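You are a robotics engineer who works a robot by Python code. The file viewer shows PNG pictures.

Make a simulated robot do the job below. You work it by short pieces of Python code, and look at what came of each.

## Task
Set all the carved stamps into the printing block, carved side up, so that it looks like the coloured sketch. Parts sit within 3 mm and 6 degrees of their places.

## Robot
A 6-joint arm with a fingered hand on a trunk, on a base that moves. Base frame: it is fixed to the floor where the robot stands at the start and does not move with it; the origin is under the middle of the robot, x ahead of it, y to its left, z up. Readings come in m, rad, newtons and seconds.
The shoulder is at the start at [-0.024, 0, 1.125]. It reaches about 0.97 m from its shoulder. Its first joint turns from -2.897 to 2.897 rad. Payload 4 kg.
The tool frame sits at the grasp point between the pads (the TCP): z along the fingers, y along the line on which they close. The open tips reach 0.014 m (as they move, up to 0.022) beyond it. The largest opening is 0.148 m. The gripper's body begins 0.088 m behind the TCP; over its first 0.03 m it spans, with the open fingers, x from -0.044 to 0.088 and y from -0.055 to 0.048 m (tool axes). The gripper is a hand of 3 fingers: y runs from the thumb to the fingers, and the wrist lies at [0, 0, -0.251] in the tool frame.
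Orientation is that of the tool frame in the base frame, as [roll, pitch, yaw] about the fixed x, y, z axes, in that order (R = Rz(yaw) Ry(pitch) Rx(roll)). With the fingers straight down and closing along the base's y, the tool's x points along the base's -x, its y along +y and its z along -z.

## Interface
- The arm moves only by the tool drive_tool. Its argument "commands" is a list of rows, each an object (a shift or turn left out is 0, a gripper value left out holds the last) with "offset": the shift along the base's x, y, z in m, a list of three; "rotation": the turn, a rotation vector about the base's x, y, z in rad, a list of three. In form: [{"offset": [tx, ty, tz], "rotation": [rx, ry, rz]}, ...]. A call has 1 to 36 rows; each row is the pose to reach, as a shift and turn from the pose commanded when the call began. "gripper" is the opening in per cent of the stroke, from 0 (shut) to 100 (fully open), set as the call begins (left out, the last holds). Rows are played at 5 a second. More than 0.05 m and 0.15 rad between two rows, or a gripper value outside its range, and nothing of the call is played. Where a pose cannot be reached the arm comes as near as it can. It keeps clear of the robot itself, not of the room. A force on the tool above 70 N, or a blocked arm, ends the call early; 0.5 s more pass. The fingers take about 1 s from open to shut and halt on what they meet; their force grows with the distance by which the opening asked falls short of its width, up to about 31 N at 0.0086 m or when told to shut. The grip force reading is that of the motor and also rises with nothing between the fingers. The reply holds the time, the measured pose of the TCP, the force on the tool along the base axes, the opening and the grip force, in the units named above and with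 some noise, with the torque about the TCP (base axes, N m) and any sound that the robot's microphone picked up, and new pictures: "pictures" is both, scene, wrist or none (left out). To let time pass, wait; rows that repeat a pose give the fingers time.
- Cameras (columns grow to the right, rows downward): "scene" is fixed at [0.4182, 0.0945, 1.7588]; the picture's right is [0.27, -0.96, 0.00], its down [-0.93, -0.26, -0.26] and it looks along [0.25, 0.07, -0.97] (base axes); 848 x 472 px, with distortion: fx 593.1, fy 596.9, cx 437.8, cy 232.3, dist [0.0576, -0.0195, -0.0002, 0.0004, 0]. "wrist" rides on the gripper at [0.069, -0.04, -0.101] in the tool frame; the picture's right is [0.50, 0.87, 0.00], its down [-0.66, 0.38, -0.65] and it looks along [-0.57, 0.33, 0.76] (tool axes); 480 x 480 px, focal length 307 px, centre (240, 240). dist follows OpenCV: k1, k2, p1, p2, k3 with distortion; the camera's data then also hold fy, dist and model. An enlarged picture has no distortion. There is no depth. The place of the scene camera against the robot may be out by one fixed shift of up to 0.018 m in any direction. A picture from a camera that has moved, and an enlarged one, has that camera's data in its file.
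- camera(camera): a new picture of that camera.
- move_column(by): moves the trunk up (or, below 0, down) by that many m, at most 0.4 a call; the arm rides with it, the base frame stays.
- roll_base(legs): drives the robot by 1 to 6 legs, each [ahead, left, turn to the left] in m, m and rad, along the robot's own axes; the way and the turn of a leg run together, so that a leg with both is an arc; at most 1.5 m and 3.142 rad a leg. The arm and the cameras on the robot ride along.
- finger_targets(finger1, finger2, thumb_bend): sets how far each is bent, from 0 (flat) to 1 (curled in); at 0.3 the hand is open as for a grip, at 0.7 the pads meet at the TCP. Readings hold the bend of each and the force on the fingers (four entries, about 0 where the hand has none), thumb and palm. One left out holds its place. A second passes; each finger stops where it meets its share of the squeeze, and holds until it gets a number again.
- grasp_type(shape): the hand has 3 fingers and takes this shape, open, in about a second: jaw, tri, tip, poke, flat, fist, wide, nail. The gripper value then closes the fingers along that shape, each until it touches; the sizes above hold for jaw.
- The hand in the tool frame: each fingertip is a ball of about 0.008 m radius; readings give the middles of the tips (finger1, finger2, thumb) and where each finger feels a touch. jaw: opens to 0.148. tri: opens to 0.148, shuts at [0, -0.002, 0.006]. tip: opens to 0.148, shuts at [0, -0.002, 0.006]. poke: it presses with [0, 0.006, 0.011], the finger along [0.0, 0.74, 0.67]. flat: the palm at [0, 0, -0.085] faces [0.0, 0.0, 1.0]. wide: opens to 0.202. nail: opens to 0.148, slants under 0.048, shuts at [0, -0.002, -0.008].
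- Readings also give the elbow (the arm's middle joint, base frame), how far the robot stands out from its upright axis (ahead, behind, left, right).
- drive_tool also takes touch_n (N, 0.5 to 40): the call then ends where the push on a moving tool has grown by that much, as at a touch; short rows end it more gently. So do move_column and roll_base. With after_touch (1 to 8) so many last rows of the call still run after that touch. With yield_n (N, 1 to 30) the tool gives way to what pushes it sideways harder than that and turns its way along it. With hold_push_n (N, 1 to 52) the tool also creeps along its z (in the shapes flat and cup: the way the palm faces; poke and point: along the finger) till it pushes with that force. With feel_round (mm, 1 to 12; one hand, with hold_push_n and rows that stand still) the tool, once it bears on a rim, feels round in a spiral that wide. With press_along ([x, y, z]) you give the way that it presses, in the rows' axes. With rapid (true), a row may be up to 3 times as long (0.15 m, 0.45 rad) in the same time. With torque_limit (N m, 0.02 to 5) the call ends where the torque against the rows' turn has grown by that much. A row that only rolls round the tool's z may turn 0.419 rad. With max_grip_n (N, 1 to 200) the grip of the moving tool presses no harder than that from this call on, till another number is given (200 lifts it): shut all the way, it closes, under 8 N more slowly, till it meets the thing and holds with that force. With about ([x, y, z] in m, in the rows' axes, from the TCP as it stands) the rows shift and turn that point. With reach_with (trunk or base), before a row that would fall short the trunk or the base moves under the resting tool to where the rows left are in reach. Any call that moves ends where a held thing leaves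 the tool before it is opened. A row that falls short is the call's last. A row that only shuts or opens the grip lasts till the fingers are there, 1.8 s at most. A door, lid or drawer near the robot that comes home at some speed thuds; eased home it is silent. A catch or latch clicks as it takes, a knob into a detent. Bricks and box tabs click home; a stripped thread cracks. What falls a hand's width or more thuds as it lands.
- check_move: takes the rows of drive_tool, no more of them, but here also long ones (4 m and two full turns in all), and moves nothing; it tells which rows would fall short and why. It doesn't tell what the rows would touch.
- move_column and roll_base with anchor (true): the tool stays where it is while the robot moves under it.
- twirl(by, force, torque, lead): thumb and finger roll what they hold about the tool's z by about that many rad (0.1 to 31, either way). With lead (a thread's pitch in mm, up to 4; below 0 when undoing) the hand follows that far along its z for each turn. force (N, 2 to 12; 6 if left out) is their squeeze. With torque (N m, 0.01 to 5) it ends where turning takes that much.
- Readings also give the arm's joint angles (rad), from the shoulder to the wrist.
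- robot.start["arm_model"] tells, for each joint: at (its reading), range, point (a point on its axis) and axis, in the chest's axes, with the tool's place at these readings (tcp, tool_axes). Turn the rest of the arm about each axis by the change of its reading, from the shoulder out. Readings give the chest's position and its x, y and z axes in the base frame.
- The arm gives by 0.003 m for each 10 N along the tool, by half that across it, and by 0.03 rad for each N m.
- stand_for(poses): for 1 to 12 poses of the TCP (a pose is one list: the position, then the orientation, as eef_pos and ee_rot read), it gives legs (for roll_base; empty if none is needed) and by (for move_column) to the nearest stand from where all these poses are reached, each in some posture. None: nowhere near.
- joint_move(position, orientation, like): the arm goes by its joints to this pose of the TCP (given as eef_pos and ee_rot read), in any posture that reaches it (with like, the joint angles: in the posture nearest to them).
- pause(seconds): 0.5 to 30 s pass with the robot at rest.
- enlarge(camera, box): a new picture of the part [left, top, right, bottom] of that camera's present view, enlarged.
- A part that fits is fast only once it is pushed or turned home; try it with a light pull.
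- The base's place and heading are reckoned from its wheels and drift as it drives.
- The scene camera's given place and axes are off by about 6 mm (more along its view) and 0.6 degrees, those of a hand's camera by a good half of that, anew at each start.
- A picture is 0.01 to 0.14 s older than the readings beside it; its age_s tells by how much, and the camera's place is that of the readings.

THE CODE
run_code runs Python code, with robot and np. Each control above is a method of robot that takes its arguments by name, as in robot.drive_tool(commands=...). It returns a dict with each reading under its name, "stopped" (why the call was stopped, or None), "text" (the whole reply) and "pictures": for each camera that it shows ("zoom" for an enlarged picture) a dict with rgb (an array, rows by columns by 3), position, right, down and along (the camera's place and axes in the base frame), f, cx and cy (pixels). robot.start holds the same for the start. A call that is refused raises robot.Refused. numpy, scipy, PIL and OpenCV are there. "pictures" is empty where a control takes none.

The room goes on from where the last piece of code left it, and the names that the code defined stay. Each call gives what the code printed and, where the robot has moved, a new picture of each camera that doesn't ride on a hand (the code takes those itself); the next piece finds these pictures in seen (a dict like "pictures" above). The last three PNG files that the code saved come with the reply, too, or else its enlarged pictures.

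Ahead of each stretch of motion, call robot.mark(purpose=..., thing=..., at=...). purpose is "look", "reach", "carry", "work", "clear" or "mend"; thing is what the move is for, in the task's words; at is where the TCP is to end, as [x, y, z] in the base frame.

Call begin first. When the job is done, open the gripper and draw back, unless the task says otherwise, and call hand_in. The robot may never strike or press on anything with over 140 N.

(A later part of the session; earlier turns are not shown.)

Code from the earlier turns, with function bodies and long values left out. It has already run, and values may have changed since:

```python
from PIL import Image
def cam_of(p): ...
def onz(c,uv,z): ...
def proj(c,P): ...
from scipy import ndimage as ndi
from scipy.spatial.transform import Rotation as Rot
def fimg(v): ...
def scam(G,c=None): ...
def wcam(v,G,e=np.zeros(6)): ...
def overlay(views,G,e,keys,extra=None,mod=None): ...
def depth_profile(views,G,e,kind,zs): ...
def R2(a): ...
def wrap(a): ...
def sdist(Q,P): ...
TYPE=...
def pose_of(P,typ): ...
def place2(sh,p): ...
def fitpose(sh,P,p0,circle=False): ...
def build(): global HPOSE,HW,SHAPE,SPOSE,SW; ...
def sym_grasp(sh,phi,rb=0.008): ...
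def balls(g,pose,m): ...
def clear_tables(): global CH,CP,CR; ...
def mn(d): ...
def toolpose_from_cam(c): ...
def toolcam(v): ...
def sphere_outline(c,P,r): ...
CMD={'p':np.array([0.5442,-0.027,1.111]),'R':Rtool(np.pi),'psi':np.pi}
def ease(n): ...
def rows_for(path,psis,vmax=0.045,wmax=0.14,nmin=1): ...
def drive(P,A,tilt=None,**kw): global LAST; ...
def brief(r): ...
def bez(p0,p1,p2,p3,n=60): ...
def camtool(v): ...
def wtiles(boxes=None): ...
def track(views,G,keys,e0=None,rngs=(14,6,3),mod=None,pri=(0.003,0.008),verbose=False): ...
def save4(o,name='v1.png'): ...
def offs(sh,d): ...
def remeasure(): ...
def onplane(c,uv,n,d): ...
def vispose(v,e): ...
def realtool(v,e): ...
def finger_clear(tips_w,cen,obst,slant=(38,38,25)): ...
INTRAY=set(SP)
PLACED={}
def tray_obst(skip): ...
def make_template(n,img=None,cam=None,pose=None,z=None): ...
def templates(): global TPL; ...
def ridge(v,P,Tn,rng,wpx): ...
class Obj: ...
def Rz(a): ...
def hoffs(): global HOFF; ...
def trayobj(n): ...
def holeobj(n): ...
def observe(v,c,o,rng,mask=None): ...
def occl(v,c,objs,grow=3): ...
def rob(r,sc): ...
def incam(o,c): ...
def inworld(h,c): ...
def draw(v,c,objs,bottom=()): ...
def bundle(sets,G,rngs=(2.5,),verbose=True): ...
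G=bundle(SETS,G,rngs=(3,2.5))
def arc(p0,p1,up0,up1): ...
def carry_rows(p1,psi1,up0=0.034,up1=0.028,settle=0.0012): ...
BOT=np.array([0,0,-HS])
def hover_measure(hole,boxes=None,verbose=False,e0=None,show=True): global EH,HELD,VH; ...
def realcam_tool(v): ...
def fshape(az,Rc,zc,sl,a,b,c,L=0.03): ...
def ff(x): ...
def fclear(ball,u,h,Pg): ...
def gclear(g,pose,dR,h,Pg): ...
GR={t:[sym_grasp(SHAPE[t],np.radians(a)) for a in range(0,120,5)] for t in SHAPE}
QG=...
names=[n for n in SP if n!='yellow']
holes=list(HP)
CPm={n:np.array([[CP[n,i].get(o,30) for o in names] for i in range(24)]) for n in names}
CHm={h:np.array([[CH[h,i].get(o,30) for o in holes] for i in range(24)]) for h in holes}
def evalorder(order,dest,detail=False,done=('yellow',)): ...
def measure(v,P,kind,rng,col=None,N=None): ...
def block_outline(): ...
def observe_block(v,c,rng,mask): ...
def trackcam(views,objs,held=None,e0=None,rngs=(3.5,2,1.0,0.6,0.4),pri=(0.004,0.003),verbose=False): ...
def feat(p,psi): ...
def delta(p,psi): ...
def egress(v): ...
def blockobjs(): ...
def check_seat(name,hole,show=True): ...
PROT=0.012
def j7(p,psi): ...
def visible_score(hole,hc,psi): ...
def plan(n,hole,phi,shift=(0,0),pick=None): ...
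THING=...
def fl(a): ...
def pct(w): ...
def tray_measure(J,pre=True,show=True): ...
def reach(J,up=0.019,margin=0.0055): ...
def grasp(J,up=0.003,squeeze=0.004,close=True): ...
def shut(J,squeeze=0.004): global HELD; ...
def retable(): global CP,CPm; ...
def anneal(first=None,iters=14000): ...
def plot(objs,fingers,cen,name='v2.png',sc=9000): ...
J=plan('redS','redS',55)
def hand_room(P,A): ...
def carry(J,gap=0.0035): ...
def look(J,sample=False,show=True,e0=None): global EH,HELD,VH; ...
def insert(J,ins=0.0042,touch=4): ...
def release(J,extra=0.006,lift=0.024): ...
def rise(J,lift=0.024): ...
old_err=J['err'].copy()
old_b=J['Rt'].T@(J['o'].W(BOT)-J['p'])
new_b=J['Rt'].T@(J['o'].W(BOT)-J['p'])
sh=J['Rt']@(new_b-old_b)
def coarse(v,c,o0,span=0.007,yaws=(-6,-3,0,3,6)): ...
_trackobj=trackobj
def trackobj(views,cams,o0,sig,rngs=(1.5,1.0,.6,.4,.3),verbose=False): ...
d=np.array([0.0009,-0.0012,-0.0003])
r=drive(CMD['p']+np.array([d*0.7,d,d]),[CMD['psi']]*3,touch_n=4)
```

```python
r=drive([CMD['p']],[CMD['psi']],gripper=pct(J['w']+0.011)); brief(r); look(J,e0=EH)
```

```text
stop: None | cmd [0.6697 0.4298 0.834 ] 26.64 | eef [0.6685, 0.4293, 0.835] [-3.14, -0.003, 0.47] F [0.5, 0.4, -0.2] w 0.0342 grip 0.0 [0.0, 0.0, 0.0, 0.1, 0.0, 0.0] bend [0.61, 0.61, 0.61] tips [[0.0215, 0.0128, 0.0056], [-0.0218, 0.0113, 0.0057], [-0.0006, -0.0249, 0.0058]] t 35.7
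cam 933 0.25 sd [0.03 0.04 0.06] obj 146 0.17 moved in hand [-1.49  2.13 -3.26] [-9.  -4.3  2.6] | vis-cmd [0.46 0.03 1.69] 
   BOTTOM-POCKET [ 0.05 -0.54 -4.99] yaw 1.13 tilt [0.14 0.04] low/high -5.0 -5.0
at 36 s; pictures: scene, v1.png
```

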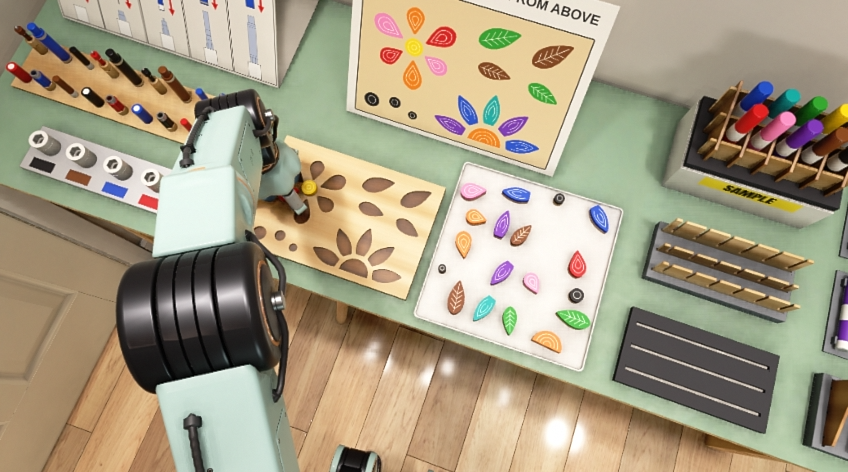

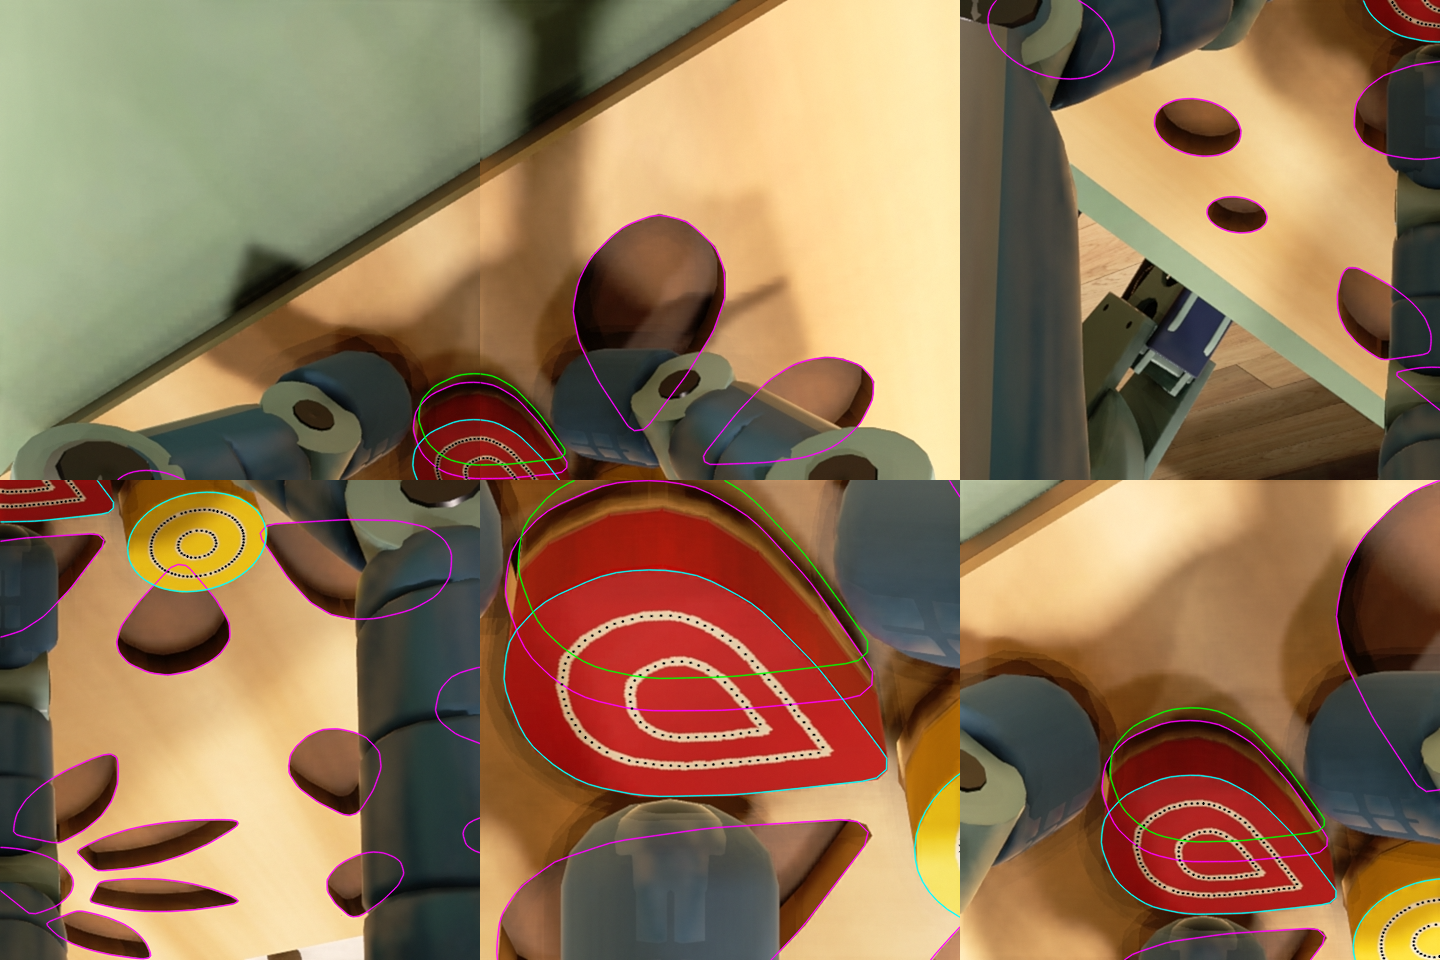

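```python
PLACED['redS']=J['o']
def seated(J): return abs(J['err'][2]+0.005)<0.0005 and np.linalg.norm(J['o'].R[:2,2])<0.02
def rise(J,lift=0.024):
    P=CMD['p']+np.outer([0.15,0.55,0.9,1],[0,0,lift]); r=drive(P,[CMD['psi']]*4); brief(r)
    PLACED.pop(J['hole'],None); o,p=check_seat(J['n'],J['hole']); PLACED[J['hole']]=o
    return abs(o.t[2]-G['zb']-PROT)<0.0007 and np.linalg.norm(o.R[:2,2])<0.03
robot.mark(purpose='clear',thing=THING[J['n']],at=fl(J['p']+[0,0,0.024]))
print(rise(J))
def evalorder(order,dest,detail=False,done=('yellow',)):
    tray=np.array([n in order for n in names]); blk=np.array([h in done for h in holes]); tot=0; out=[]
    for n in order:
        h=dest[n]; tray[names.index(n)]=False
        cp=np.where(tray,CPm[n],30).min(1); ch=np.where(blk,CHm[h],30).min(1)
        c=0.5*np.maximum(0,3-cp)**1.5+0.3*np.maximum(0,4.5-ch)**1.5+QG[TYPE[n]]
        if h in('P2','P4'): c[1:]=99; 
        i=int(c.argmin()); tot+=c[i]; blk[holes.index(h)]=True; out.append((n,h,i*5,round(cp[i],1),round(ch[i],1),round(GR[TYPE[n]][i]['fr']),round(c[i],2)))
    pos={dest[n]:j for j,n in enumerate(order)}
    tot+=0.05*sum(len(order)-pos[h] for h in('P2','P4') if h in pos)
    return out if detail else tot
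ORDER,DST=anneal()
```

```text
stop: None | cmd [0.6697 0.4298 0.858 ] 26.64 | eef [0.6697, 0.4311, 0.8577] [-3.14, -0.003, 0.47] F [-0.8, 0.0, -0.4] w 0.036 grip 0.1 [0.0, 0.0, 0.0, 0.0, 0.0, 0.0] bend [0.61, 0.61, 0.6] tips [[0.0214, 0.0128, 0.0062], [-0.0222, 0.0127, 0.005], [-0.0001, -0.0259, 0.0062]] t 36.9
seat redS cam 1110 0.28 obj 149 0.1 xy [ 0.05 -0.51] top over block 11.93 yaw 1.07 tilt [ 0.21 -0.05]
True
('P1', 'P4') ('P2', 'P5') 40.93
('P1', 'P4') ('P5', 'P2') 40.93
('P4', 'P1') ('P2', 'P5') 40.93
('P4', 'P1') ('P5', 'P2') 42.93
brownS brownS 45 1.4 30.0 5 1.22
brownL brownL 75 8.9 15.8 5 0.19
blue2 P5 60 30.0 30.0 1 0.0
orangeS orangeS 65 4.6 11.3 4 0.0
pinkL pinkL 60 29.8 -2.6 2 5.64
redL redL 35 1.6 3.5 9 1.74
blackL blackL 0 4.3 30.0 1 0.0
teal P3 60 3.6 21.1 1 0.0
purple1 P1 60 23.3 21.0 1 0.0
greenS greenS 50 8.7 9.7 2 0.0
half half 60 7.0 5.0 2 0.0
blackM blackM 25 25.1 5.0 2 0.0
blackS blackS 0 13.7 7.1 1 0.0
orangeL orangeL 85 30.0 3.7 9 0.74
greenL greenL 60 30.0 7.1 2 0.0
pinkS pinkS 60 6.6 -4.4 2 8.03
blue1 P2 0 30.0 -5.0 12 11.61
purple2 P4 0 30.0 -5.0 12 11.61
at 37 s; pictures: scene, v2.png
```

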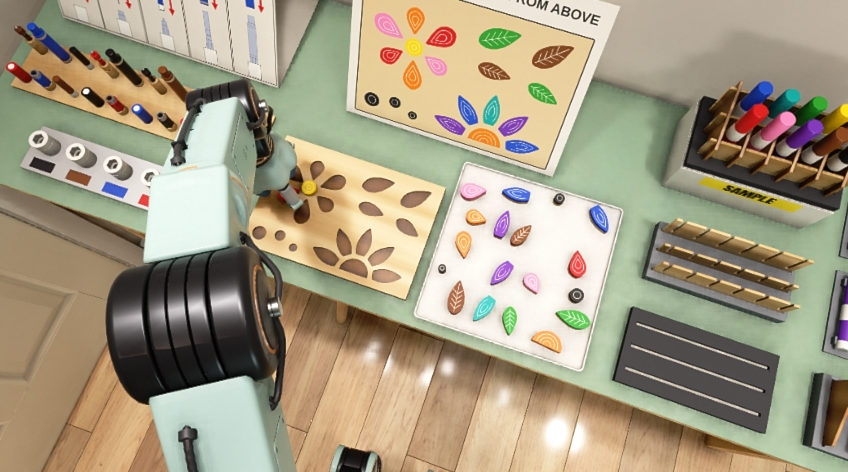

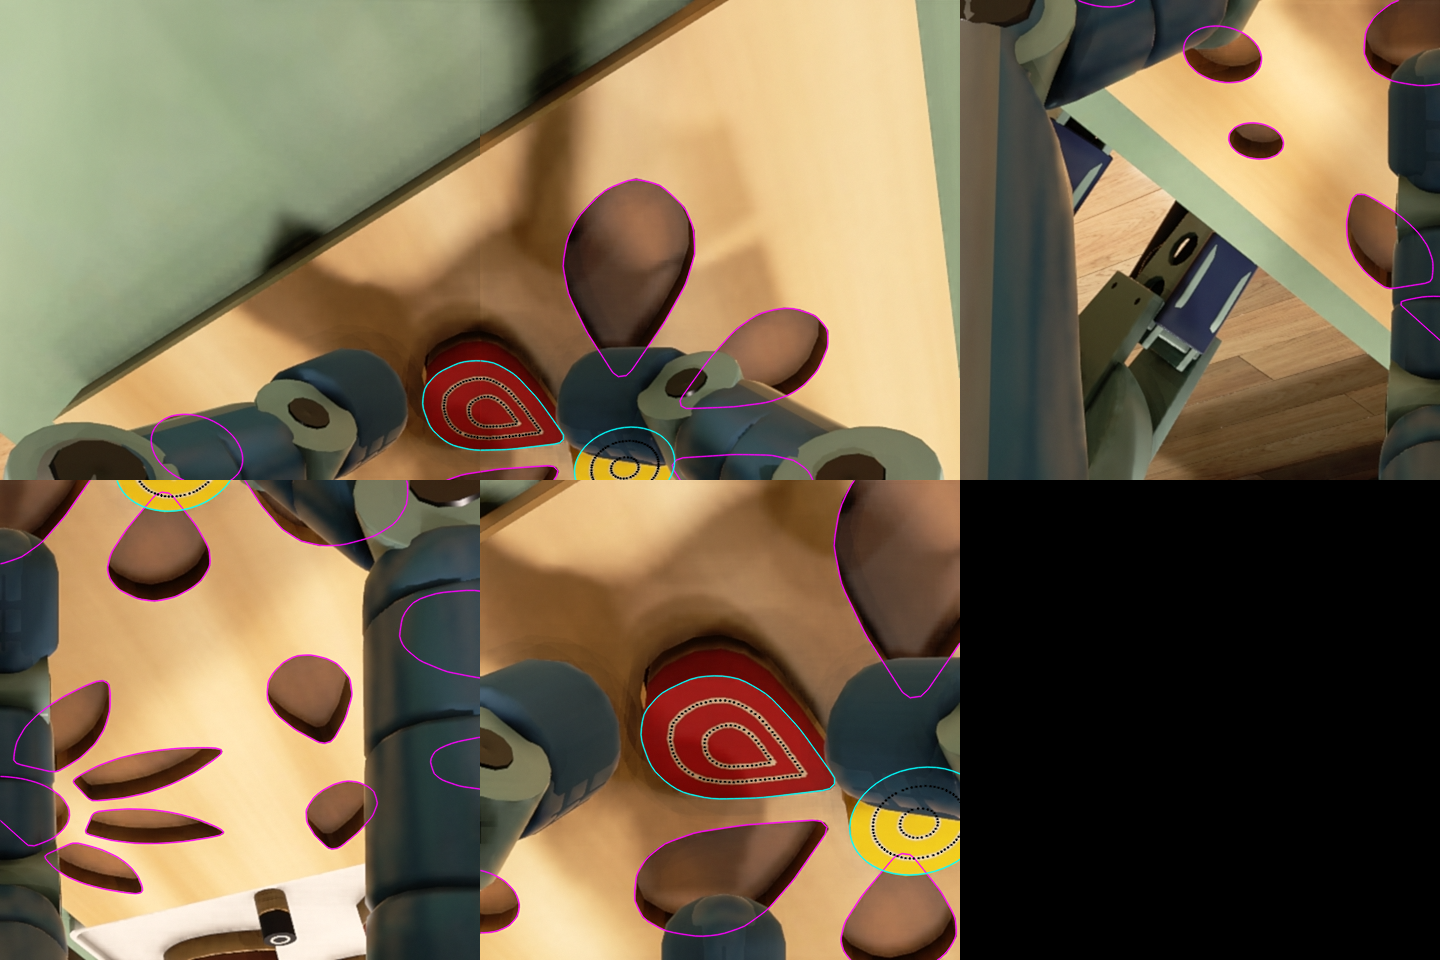

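```python
def szoom(box):
    p=robot.enlarge(camera='scene',box=[int(b) for b in box])['pictures']['zoom']; v=cam_of(p); v['img']=p['rgb']; return v
def tray_check():
    Vs=[szoom(b) for b in ([428,165,628,277],[415,225,615,337],[410,268,610,380])]; out=[]
    for n in sorted(INTRAY):
        o0=trayobj(n); cs=[scam(G,v) for v in Vs]; j=int(np.argmin([abs(proj(c,o0.t)[0,1]-237) for c in cs]))
        try: o,oi=_trackobj([Vs[j]],[cs[j]],o0,[.003,.003,1e-5,1e-4,1e-4,.1],rngs=(1.5,.8,.5))
        except ValueError: out.append((n,'not seen')); continue
        d=np.linalg.norm(o.t-o0.t)*1e3
        if oi['n']<0.6*len(o0.rp): out.append((n,'few',oi['n'],round(d,1)))
        elif d>0.3: out.append((n,'moved',round(d,1),round(np.degrees(oi['x'][5]),1))); SPOSE[n]=np.r_[o.t[:2],o.yaw() if TYPE[n][0]!='c' else 0]
    print('tray check:',out or 'all in place'); return out
tray_check()
J=plan('brownS','brownS',46); reach(J,margin=0.0045)
```

```text
tray check: [('blue1', 'few', 70, np.float64(0.1)), ('blue2', 'few', 70, np.float64(0.1)), ('teal', 'few', 65, np.float64(0.1))]
[(2.4, 44, -67, 180), (np.float64(3.61), 164, -67, 287)]
stop: None | cmd [0.7039 0.0406 0.8417] 44.48 | eef [0.7048, 0.0416, 0.8425] [-3.139, -0.001, 0.776] F [0.1, 0.4, -0.4] w 0.0299 grip 0.1 [0.0, 0.1, 0.0, 0.1, 0.0, 0.1] bend [0.62, 0.62, 0.62] tips [[0.0201, 0.0121, 0.0059], [-0.0202, 0.0117, 0.0056], [0.0002, -0.0231, 0.0062]] t 40.1
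tray cam 981 0.14 obj 105 0.11 stamp vs model [0.08 0.15 0.33] yaw -0.00 tilt [ 0.06 -0.05] | vis-cmd [0.72 3.99 1.33] pred [-1.09  3.29  1.21] yaw-cmd -0.00
at 40 s; pictures: scene, v1.png
```

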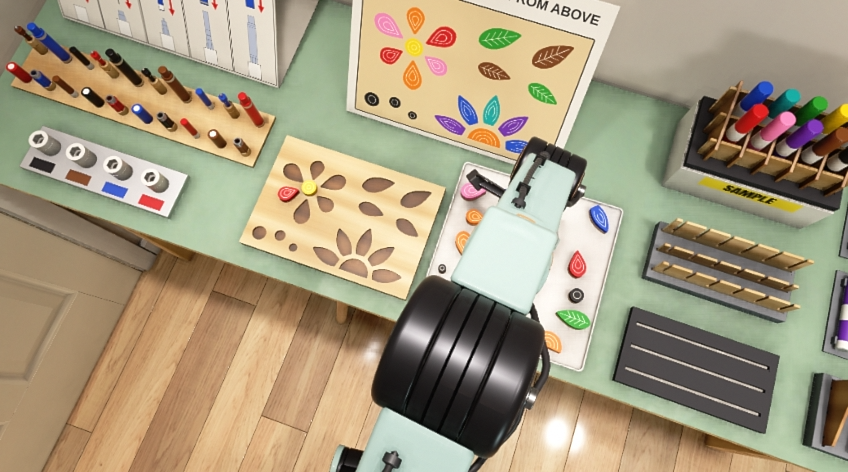

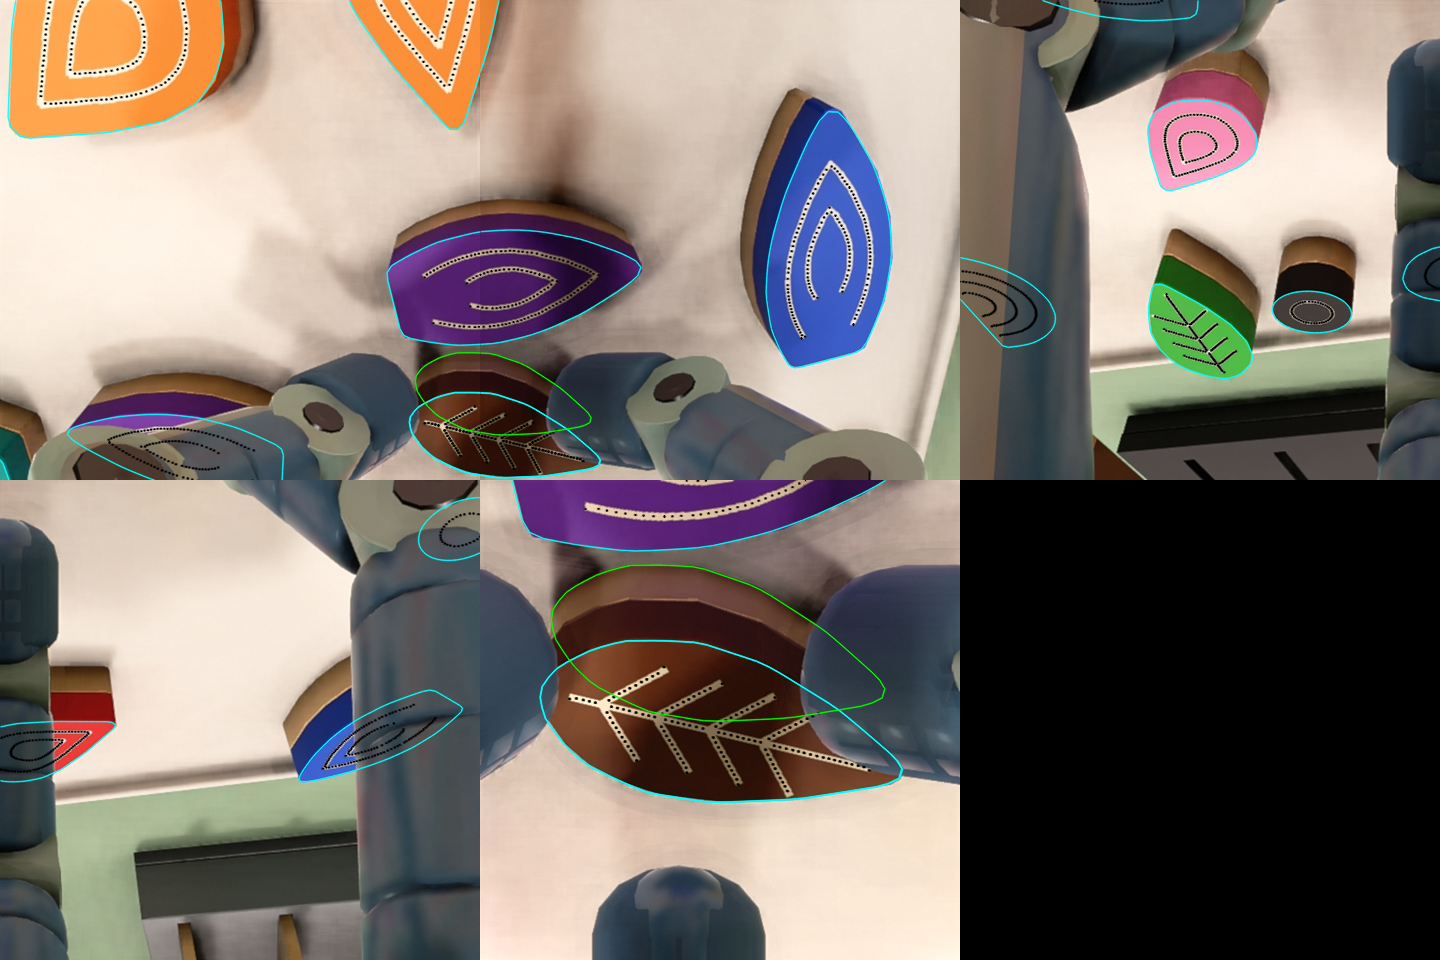

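```python
def retemplate(J):
    n=J['n']; v=J['V'][4]; c=wcam(v,G,J['e']); o0=J['o'].moved(np.zeros(6)); o0.R=Rz(o0.yaw()); o0.t=onz(c,proj(c,o0.t),G['zs'])[0]
    o,oi=_trackobj([v],[c],o0,[.003,.003,1e-6,1e-5,1e-5,.1],rngs=(.6,.4))
    ppm=c['f']/((o.t-c['position'])@c['along'])*1e-3; Pr=proj(c,o.W(o.rp)); E,N,ok=ridge(v,Pr,proj(c,o.W(o.rp+o.rt*1e-4))-Pr,0.35*ppm,0.6*ppm)
    L=((onz(c,E,G['zs'])-o.t)@o.R)[:,:2]; p,nn=TPL[n]; d=np.sum((L-p)*nn,1); ok&=abs(d)<0.00018
    if ok.mean()>0.55:
        TPL[n]=((p+nn*d[:,None])[ok],nn[ok]); J['o']=Obj('S',n,o.R,o.t)
    print('lines refined',ok.sum(),'of',len(ok),'rms %.3f'%(d[ok].std()*1e3))
GC=np.array([-0.0010,0.0012,0])
retemplate(J)
if grasp(J,squeeze=0.0022):
    if min(LAST['finger forces'][i] for i in (0,1,4))>2 and np.linalg.norm(J['o'].R[:2,2])<0.04: carry(J)
```

```text
lines refined 98 of 131 rms 0.029
descent [ -1.64  -0.5  -16.11] turn 0.05
stop: None | cmd [0.7023 0.0401 0.8256] 44.53 | eef [0.7009, 0.0395, 0.827] [-3.139, -0.001, 0.776] F [-0.5, 0.9, -0.8] w 0.0299 grip 0.0 [0.1, 0.0, 0.0, 0.0, 0.0, 0.0] bend [0.62, 0.62, 0.62] tips [[0.0201, 0.0121, 0.0059], [-0.0202, 0.0117, 0.0056], [0.0002, -0.0231, 0.0062]] t 41.4
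stop: None | cmd [0.7023 0.0401 0.8256] 44.53 | eef [0.7009, 0.0395, 0.827] [-3.139, -0.001, 0.776] F [0.5, -0.2, -0.4] w 0.0255 grip 7.5 [5.1, 5.9, 0.1, 0.0, 5.1, 0.0] bend [0.65, 0.64, 0.64] tips [[0.0154, 0.0096, 0.0051], [-0.0169, 0.0103, 0.0053], [0.0001, -0.0186, 0.0047]] t 42.5
touch [[0.0104, 0.0099, 0.0049], [-0.0113, 0.0081, 0.0057], [-0.0012, -0.0117, 0.0045]]
tray cam 835 0.15 obj 86 0.07 stamp vs model [-0.32 -1.83  0.82] yaw -0.95 tilt [ 0.29 -1.32] | vis-cmd [-0.3   3.24  1.72] pred [0.02 3.73 1.28] yaw-cmd -0.06
grasp middle in tool [-1.12  2.41  2.44]
rows 16 room (np.float64(0.079), np.float64(0.163))
stop: None | cmd [0.6848 0.2955 0.8418] -21.2 | eef [0.6842, 0.2951, 0.8418] [-3.138, 0.0, -0.368] F [0.3, 0.1, 0.0] w 0.0246 grip 7.3 [5.1, 6.2, 0.0, 0.0, 4.4, 0.0] bend [0.65, 0.64, 0.64] tips [[0.016, 0.0103, 0.005], [-0.0169, 0.0103, 0.0053], [0.0001, -0.0186, 0.0047]] t 46.2
cam 704 0.33 sd [0.04 0.05 0.06] obj 100 0.1 moved in hand [-0.17 -0.17 -0.17] [-0.1  1.  -1.3] | vis-cmd [1.42 0.75 1.47] 
   BOTTOM-POCKET [-1.19 -0.12  3.17] yaw -1.01 tilt [-0.1  -0.71] low/high 2.9 3.4
at 46 s; pictures: scene, v1.png
```

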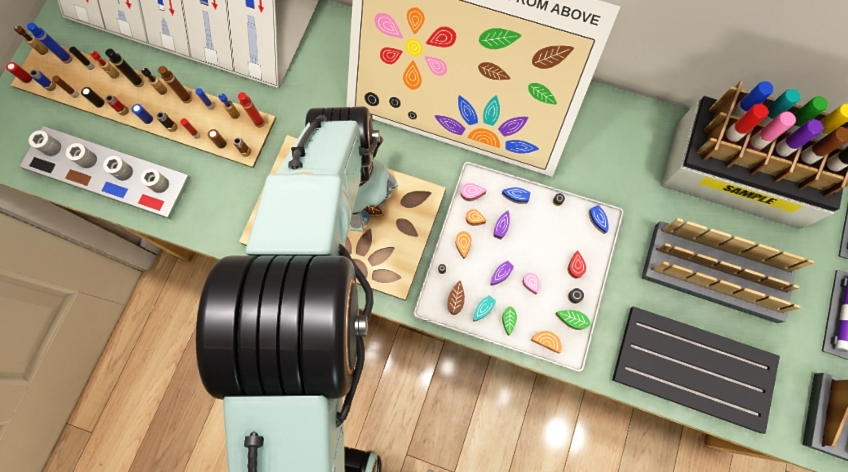

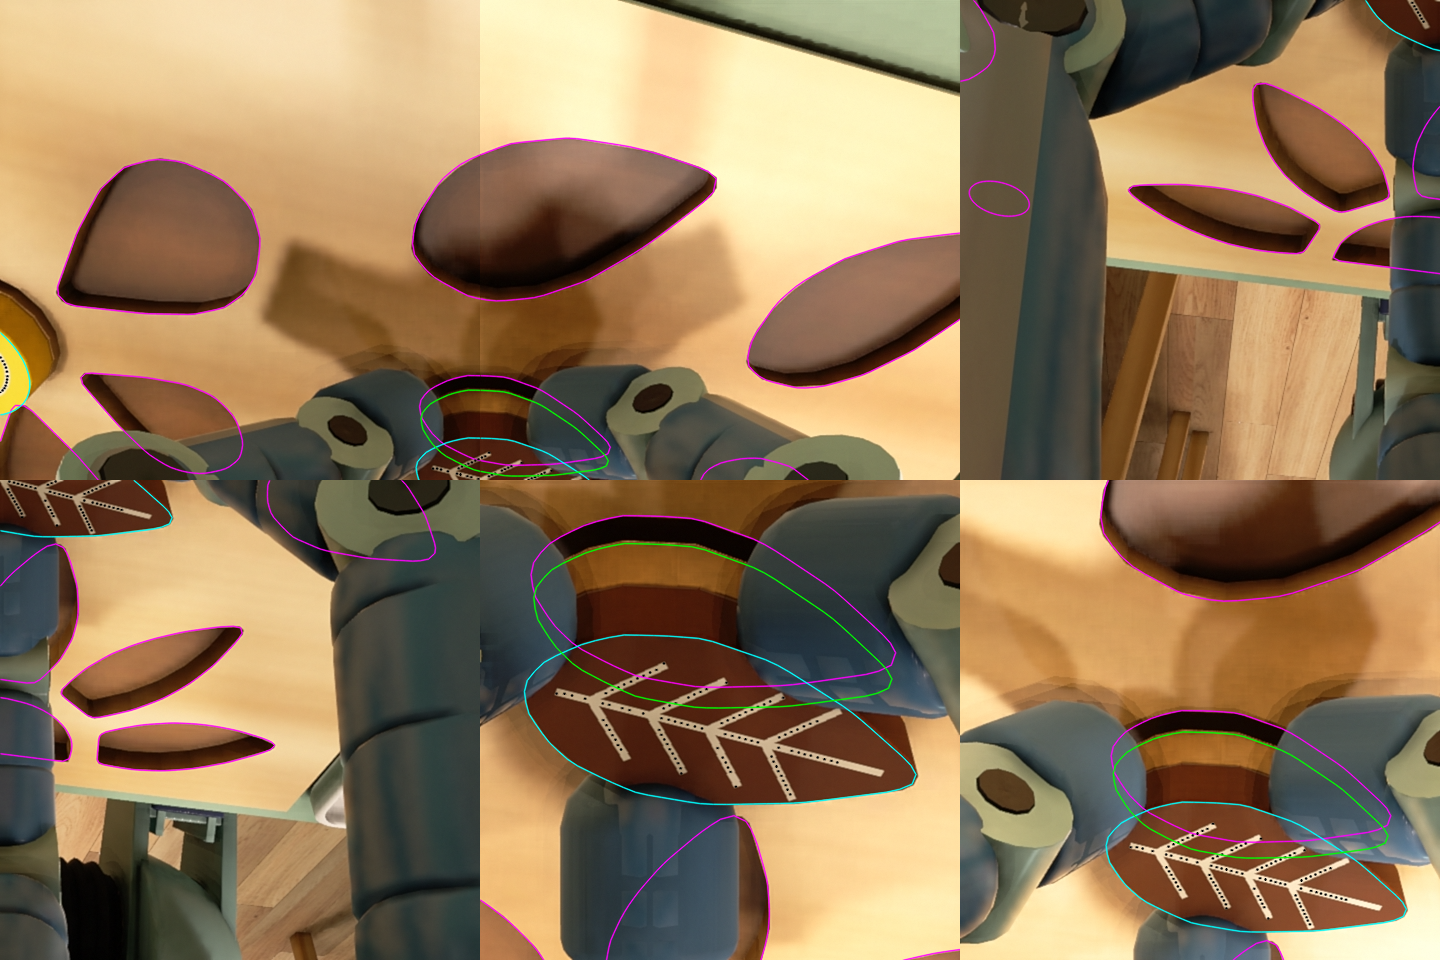

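```python
def align(J,gap=0.0013):
    o,p,err,dy=J['o'],J['p'],J['err'],J['dy']; b=o.W(BOT)-p
    low=(o.W(o.out+BOT)[:,2].min()-G['zb'])
    d=np.r_[(-err+(b-Rz(-dy)@b))[:2],min(0,gap-low)]
    r=drive(CMD['p']+np.array([d*[1,1,f] for f in (0.5,0.85,0.97,1)]),[CMD['psi']-dy]*4); brief(r); look(J,e0=EH)
def worst(J):
    o=J['o']; h=holeobj(J['hole']); return float(sdist(o.W(o.out+BOT)[:,:2],place2(SHAPE[TYPE[J['n']]],HPOSE[J['hole']]))[0].max()*1e3)
def insert(J,ins=0.0042,touch=4,gain=1.0):
    o,p,err,dy=J['o'],J['p'],J['err'],J['dy']*gain; b=o.W(BOT)-p
    dxy=(-err*gain+(b-Rz(-dy)@b))[:2]; g0=err[2]
    zs=[g0-0.0003,0.0,-ins*0.45,-ins*0.9,-ins]
    if g0>0.0022: zs=[0.002,0.001]+zs[1:]
    P=np.array([CMD['p']+np.r_[dxy,z-g0] for z in zs]); dl=p-CMD['p']
    r=drive(P,[CMD['psi']-dy]*len(P),touch_n=touch); brief(r); print('touch',r.get('touch'))
    look(J,e0=EH)
    if r['stopped']: CMD['p']=J['p']-dl; J['dl']=dl
    return not r['stopped'] and J['err'][2]<-0.6*ins and np.linalg.norm(J['o'].R[:2,2])<0.06
def tipsR(): return np.linalg.norm(np.array(LAST['fingertips'])[:,:2],axis=1)
def release(J,extra=0.010,lift=0.024):
    robot.mark(purpose='clear',thing=THING[J['n']],at=fl(J['p']+[0,0,lift]))
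    r=drive([CMD['p']],[CMD['psi']],gripper=pct(J['w']+extra)); brief(r); look(J,e0=EH); print('gap of tips',((tipsR()-J['g']['R'])*1e3).round(1))
    if max(r['finger forces'])>1.0 or not seated(J) or (tipsR()-J['g']['R']).mean()<0.0008: print('NOT FREE YET',r.get('touch')); return False
    return rise(J,lift)
def setin(J,ins=0.0042,extra=0.010):
    print('worst',round(worst(J),2))
    if J['oi']['n']<20 or J['oi']['med']>0.35 or J['sd'][:2].max()>0.2 or np.linalg.norm(J['err'][:2])>0.004: print('CHECK'); return False
    align(J); print('worst',round(worst(J),2))
    if worst(J)>0.8: align(J); print('worst',round(worst(J),2))
    if worst(J)>0.8: return False
    return insert(J,ins) and release(J,extra)
print(setin(J))
```

```text
worst 1.47
stop: None | cmd [0.6859 0.2957 0.8402] -20.2 | eef [0.6858, 0.2948, 0.8413] [-3.139, -0.001, -0.351] F [-0.9, 0.7, -0.1] w 0.0258 grip 7.6 [6.0, 7.3, 0.1, 0.0, 4.9, 0.0] bend [0.65, 0.65, 0.64] tips [[0.016, 0.0099, 0.0048], [-0.0163, 0.0102, 0.0053], [0.0001, -0.0186, 0.0047]] t 47.5
cam 698 0.32 sd [0.04 0.05 0.06] obj 109 0.11 moved in hand [ 0.12 -0.26 -0.  ] [-0.3 -0.2  0.2] | vis-cmd [1.15 0.81 1.57] 
   BOTTOM-POCKET [-0.1  -0.29  1.69] yaw -0.00 tilt [-0.31 -0.38] low/high 1.5 1.8
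worst 0.31
stop: None | cmd [0.686  0.296  0.8343] -20.19 | eef [0.6846, 0.2944, 0.8349] [-3.139, -0.001, -0.351] F [-0.8, -0.2, 0.8] w 0.026 grip 8.0 [5.5, 6.9, 0.0, 0.0, 4.6, 0.0] bend [0.65, 0.65, 0.64] tips [[0.016, 0.0099, 0.0048], [-0.0168, 0.0084, 0.0054], [0.0001, -0.0186, 0.0047]] t 48.8
touch [[0.0099, 0.0085, 0.0038], [-0.011, 0.0083, 0.0042], [-0.0009, -0.0126, 0.0051]]
cam 669 0.3 sd [0.03 0.04 0.05] obj 101 0.11 moved in hand [-0.11  0.22  0.17] [-0.2  0.2 -0.5] | vis-cmd [1.02 0.14 1.29] 
   BOTTOM-POCKET [-0.3  -0.51 -4.3 ] yaw -0.48 tilt [-0.12 -0.17] low/high -4.4 -4.2
stop: None | cmd [0.686  0.296  0.8343] -20.19 | eef [0.6846, 0.2943, 0.835] [-3.139, -0.001, -0.351] F [0.0, 0.8, 0.6] w 0.0359 grip 0.1 [0.1, 0.0, 0.0, 0.0, 0.1, 0.0] bend [0.61, 0.6, 0.6] tips [[0.0227, 0.0133, 0.0065], [-0.0214, 0.0135, 0.0059], [-0.0002, -0.0262, 0.006]] t 50.1
cam 657 0.31 sd [0.03 0.04 0.06] obj 128 0.13 moved in hand [ 0.3   0.27 -0.7 ] [ 0.   0.3 -0.8] | vis-cmd [1.05 0.02 1.23] 
   BOTTOM-POCKET [-0.05 -0.35 -5.06] yaw -1.30 tilt [ 0.16 -0.2 ] low/high -5.1 -5.0
gap of tips [5.3 4.3 5.2]
stop: None | cmd [0.686  0.296  0.8583] -20.19 | eef [0.6842, 0.2945, 0.8599] [-3.139, -0.001, -0.351] F [0.0, -0.1, -0.2] w 0.0348 grip 0.1 [0.0, 0.0, 0.0, 0.1, 0.0, 0.0] bend [0.61, 0.6, 0.61] tips [[0.0227, 0.0133, 0.0065], [-0.0232, 0.0126, 0.0064], [-0.0002, -0.0262, 0.006]] t 51.2
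seat brownS cam 900 0.29 obj 144 0.13 xy [-0.08 -0.39] top over block 11.77 yaw -1.22 tilt [ 0.06 -0.02]
True
at 51 s; pictures: scene, v1.png, v2.png
```

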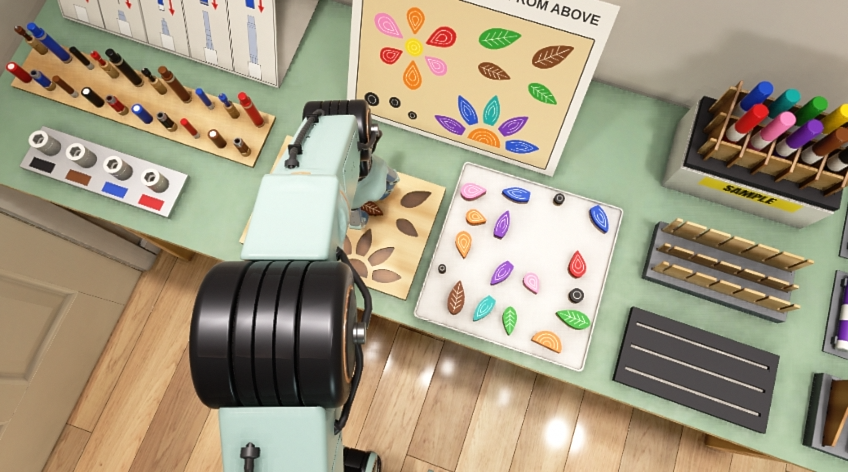

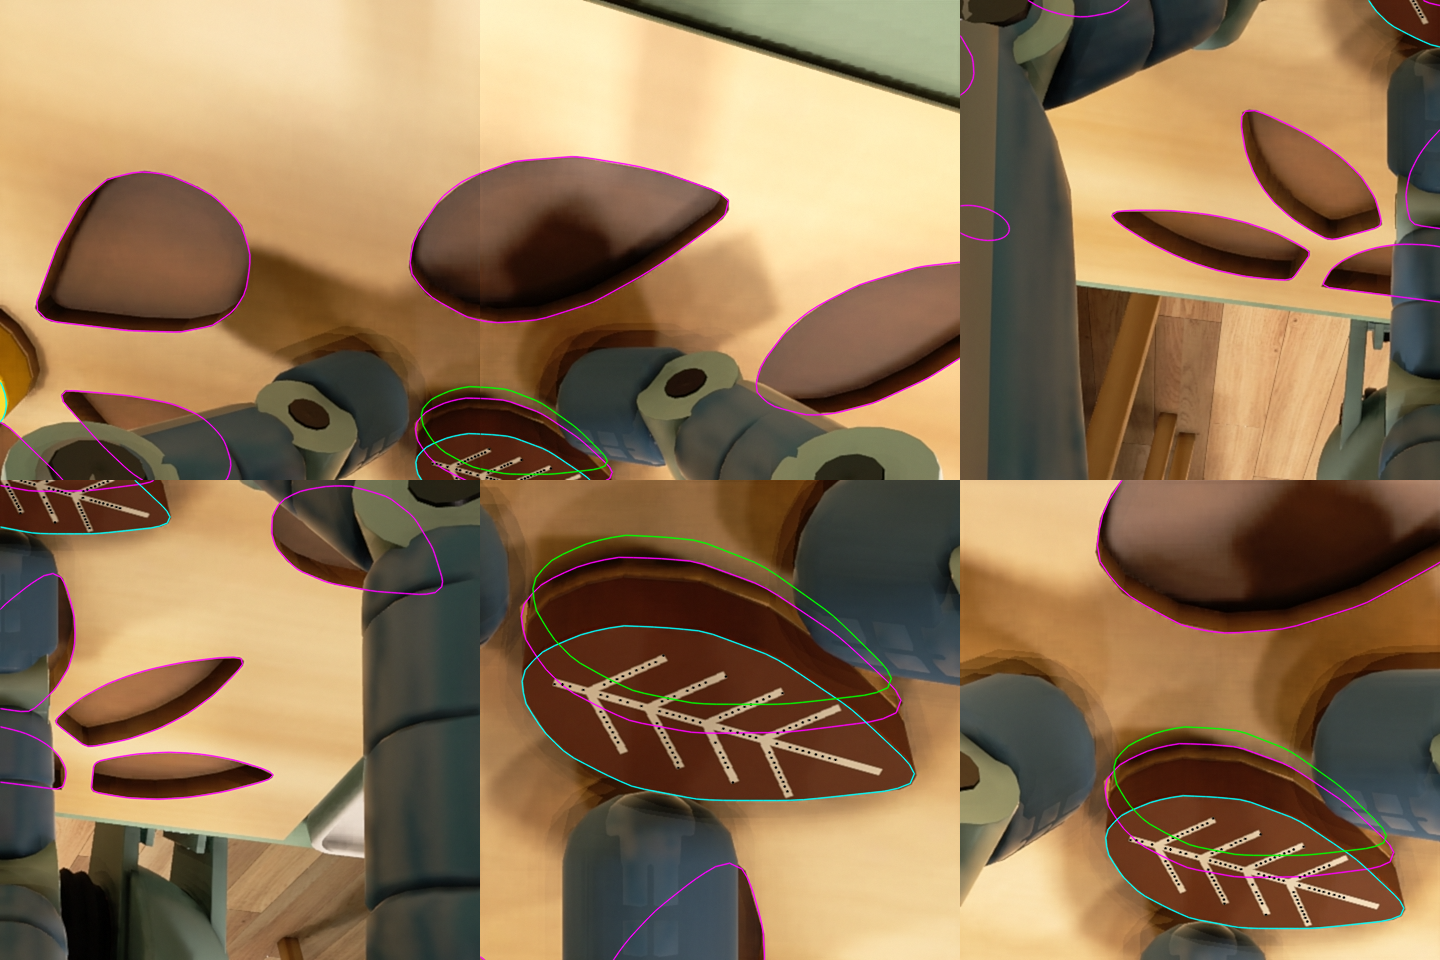

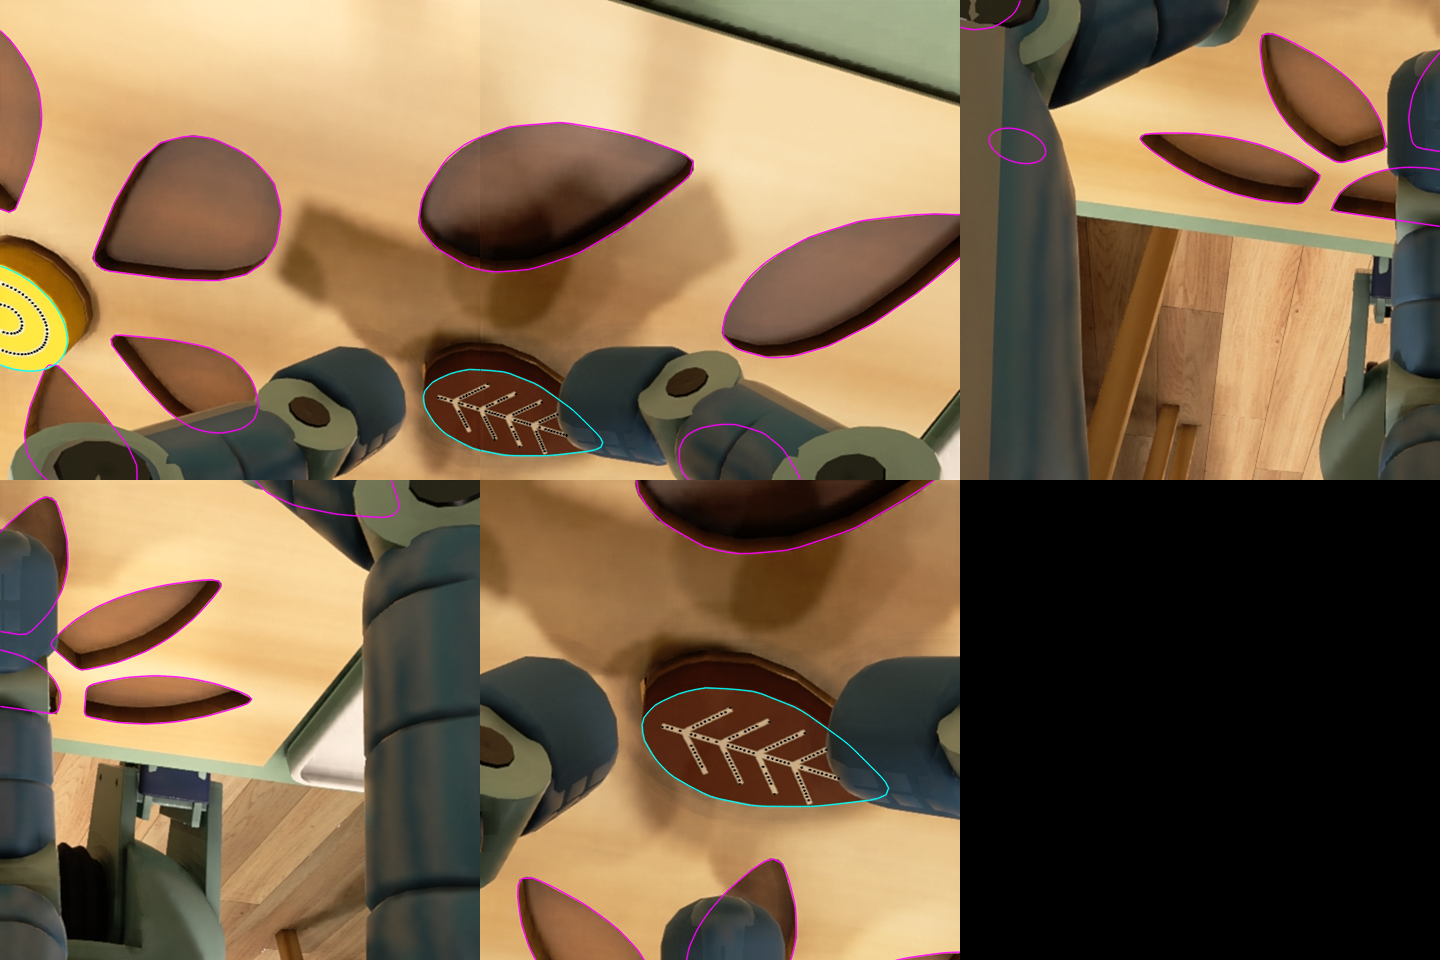

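```python
PIC={}
def save4(o,name='v1.png'):
    while len(o)%2: o=o+[np.zeros_like(o[0])]
    PIC[name]=np.vstack([np.hstack(o[:len(o)//2]),np.hstack(o[len(o)//2:])])
def show(name='v1.png',w=960):
    a=PIC[name]; Image.fromarray(a).resize((w,int(a.shape[0]*w/a.shape[1])),Image.LANCZOS).save(name)
def brief(r):
    t=np.array(r['fingertips']); print('>',(r['stopped'] or '')[:60],'F',r['contact_force'],'w',r['width'],'ff',[r['finger forces'][i] for i in (0,1,4)],'R',(np.linalg.norm(t[:,:2],axis=1)*1e3).round(1),'t',r['time_s'],[l for l in r['text'].split('\n') if 'sound' in l.lower() or 'heard' in l.lower()] or '')
BIAS=np.array([0.0001,0.0002,0])
def insert(J,ins=0.0042,touch=4,gain=1.0):
    o,p,err,dy=J['o'],J['p'],J['err'],J['dy']*gain; b=o.W(BOT)-p
    dxy=(-err*gain+BIAS+(b-Rz(-dy)@b))[:2]; g0=err[2]
    zs=[g0-0.0003,0.0,-ins*0.45,-ins*0.9,-ins]
    if g0>0.0022: zs=[0.002,0.001]+zs[1:]
    P=np.array([CMD['p']+np.r_[dxy,z-g0] for z in zs]); dl=p-CMD['p']
    r=drive(P,[CMD['psi']-dy]*len(P),touch_n=touch); brief(r)
    if r['stopped']: print('touch',r.get('touch'))
    look(J,e0=EH)
    if r['stopped']: CMD['p']=J['p']-dl; J['dl']=dl
    return not r['stopped'] and J['err'][2]<-0.6*ins and np.linalg.norm(J['o'].R[:2,2])<0.06
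def pick(n,hole,phi,shift=(0,0),margin=0.0055,up=0.003,squeeze=0.0024,opt=None):
    global J
    bad=[x for x in tray_check() if x[1]=='moved' and x[2]>1.5 or x[1]=='not seen' or (x[1]=='few' and x[2]<25 and 'black' not in x[0])]
    if bad: print('TRAY CHANGED',bad); return False
    J=plan(n,hole,phi,shift,opt)
    cl=min([gclear(J['g'],SPOSE[n],margin/2,-0.0025,place2(SHAPE[TYPE[o]],SPOSE[o])) for o in INTRAY if o!=n]+[30]); room=hand_room([np.r_[J['c0'],G['zs']+up]],[J['psi0']])
    print('room in tray %.1f'%cl,room)
    if cl<0.5 or min(room)<0.006: print('NO ROOM'); return False
    reach(J,margin=margin)
    if np.linalg.norm((J['o'].t-trayobj(n).t)[:2])>0.002 or J['oi']['n']<0.5*len(J['o'].rp): print('NOT AS EXPECTED'); return False
    retemplate(J)
    if not grasp(J,up=up,squeeze=squeeze): return False
    return min(LAST['finger forces'][i] for i in (0,1,4))>2 and np.linalg.norm(J['o'].R[:2,2])<0.05
_tm=tray_measure
def tray_measure(J,pre=True,show=True):
    global trackobj
    keep=trackobj
    def spy(*a,**kw):
        o,oi=keep(*a,**kw); J['oi']=oi; return o,oi
    trackobj=spy
    try: return _tm(J,pre,show)
    finally: trackobj=keep
def cycle(n,hole,phi,ins=0.0042,extra=0.009,**kw):
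    if not pick(n,hole,phi,**kw): show(); return False
    carry(J)
    ok=setin(J,ins,extra); show('v2.png' if ok else 'v1.png'); return ok
print(cycle('pinkS','pinkS',55))
```

```text
tray check: [('blue1', 'few', 70, np.float64(0.1)), ('blue2', 'few', 70, np.float64(0.1)), ('teal', 'few', 64, np.float64(0.1))]
[(np.float64(4.71), -54, 201, 195), (np.float64(5.01), 66, 201, 179), (np.float64(6.37), 186, -159, 306)]
room in tray 8.9 (np.float64(0.128), np.float64(0.467))
>  F [0.4, -0.7, 0.0] w 0.03 ff [0.0, 0.1, 0.0] R [22.9 22.9 22.8] t 53.8 
tray cam 984 0.12 obj 92 0.18 stamp vs model [0.01 0.   0.08] yaw -0.05 tilt [-0.05  0.05] | vis-cmd [1.74 2.05 1.86] pred [0.96 2.15 0.77] yaw-cmd 0.02
lines refined 74 of 115 rms 0.026
descent [ -0.81   0.1  -17.08] turn -0.08
>  F [0.7, -0.3, -0.6] w 0.03 ff [0.0, 0.0, 0.1] R [22.9 22.9 22.8] t 55.0 
>  F [-0.3, -0.5, -0.4] w 0.0274 ff [7.7, 8.3, 7.6] R [17.5 16.8 17.5] t 55.9 
touch [[0.0097, 0.0061, 0.0041], [-0.0104, 0.0056, 0.0037], [0.0002, -0.0135, 0.0042]]
tray cam 676 0.14 obj 50 0.12 stamp vs model [1.07 0.29 0.54] yaw -1.40 tilt [0.08 0.15] | vis-cmd [2.48 1.79 1.4 ] pred [1.45 2.08 1.56] yaw-cmd 0.11
grasp middle in tool [-1.14  0.58  2.01]
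rows 36 room (np.float64(0.138), np.float64(0.144))
>  F [1.5, -0.4, 0.3] w 0.0263 ff [8.2, 9.1, 7.9] R [17.1 16.8 17.5] t 63.4 
cam 561 0.24 sd [0.03 0.03 0.04] obj 72 0.13 moved in hand [-0.27  0.28  0.46] [ 0.5 -0.3  0.6] | vis-cmd [-0.8  -0.96  0.83] 
   BOTTOM-POCKET [ 0.21 -0.01  2.92] yaw 0.27 tilt [-0.5  -0.45] low/high 2.7 3.1
worst 0.22
>  F [0.2, -0.2, -0.4] w 0.0265 ff [8.6, 9.2, 8.3] R [17.1 16.8 17.5] t 64.3 
cam 558 0.25 sd [0.04 0.03 0.04] obj 77 0.11 moved in hand [ 0.48  0.14 -0.09] [-0.4  0.9 -0.5] | vis-cmd [-0.77  0.03  1.32] 
   BOTTOM-POCKET [0.23 1.04 1.87] yaw -0.26 tilt [ 0.4  -0.09] low/high 1.8 2.0
worst 1.04
>  F [-0.9, -0.3, -0.1] w 0.0265 ff [8.8, 9.1, 8.4] R [17.1 16.8 17.5] t 65.2 
cam 551 0.23 sd [0.03 0.03 0.04] obj 67 0.09 moved in hand [ 0.07  0.   -0.08] [ 0.1 -0.   0.1] | vis-cmd [-0.86 -0.61  1.67] 
   BOTTOM-POCKET [-0.01 -0.62  1.66] yaw -0.19 tilt [ 0.4  -0.22] low/high 1.6 1.7
worst 0.61
>  F [1.3, 1.0, -0.7] w 0.0265 ff [8.7, 9.6, 7.9] R [17.1 16.8 17.5] t 66.7 
cam 558 0.24 sd [0.03 0.03 0.04] obj 76 0.1 moved in hand [-0.06  0.05  0.16] [ 0.1 -0.1 -0.3] | vis-cmd [-1.55 -1.04  1.36] 
   BOTTOM-POCKET [-0.62 -0.14 -4.35] yaw -0.04 tilt [ 0.27 -0.29] low/high -4.4 -4.3
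>  F [-0.4, -0.8, -0.4] w 0.0335 ff [0.0, 0.1, 0.1] R [22.7 22.1 21.8] t 67.8 
cam 570 0.24 sd [0.03 0.03 0.04] obj 101 0.16 moved in hand [ 0.02  0.08 -0.27] [-0.2  0.   0.4] | vis-cmd [-1.62 -1.06  1.32] 
   BOTTOM-POCKET [-0.7  -0.13 -4.67] yaw 0.32 tilt [ 0.35 -0.12] low/high -4.7 -4.6
gap of tips [2.6 2.  1.7]
>  F [1.2, 0.3, -0.6] w 0.0328 ff [0.1, 0.0, 0.0] R [24.4 24.  23.5] t 68.9 
seat pinkS cam 663 0.24 obj 89 0.11 xy [-0.51 -0.18] top over block 12.19 yaw 0.46 tilt [ 0.08 -0.07]
True
at 69 s; pictures: scene, v2.png
```

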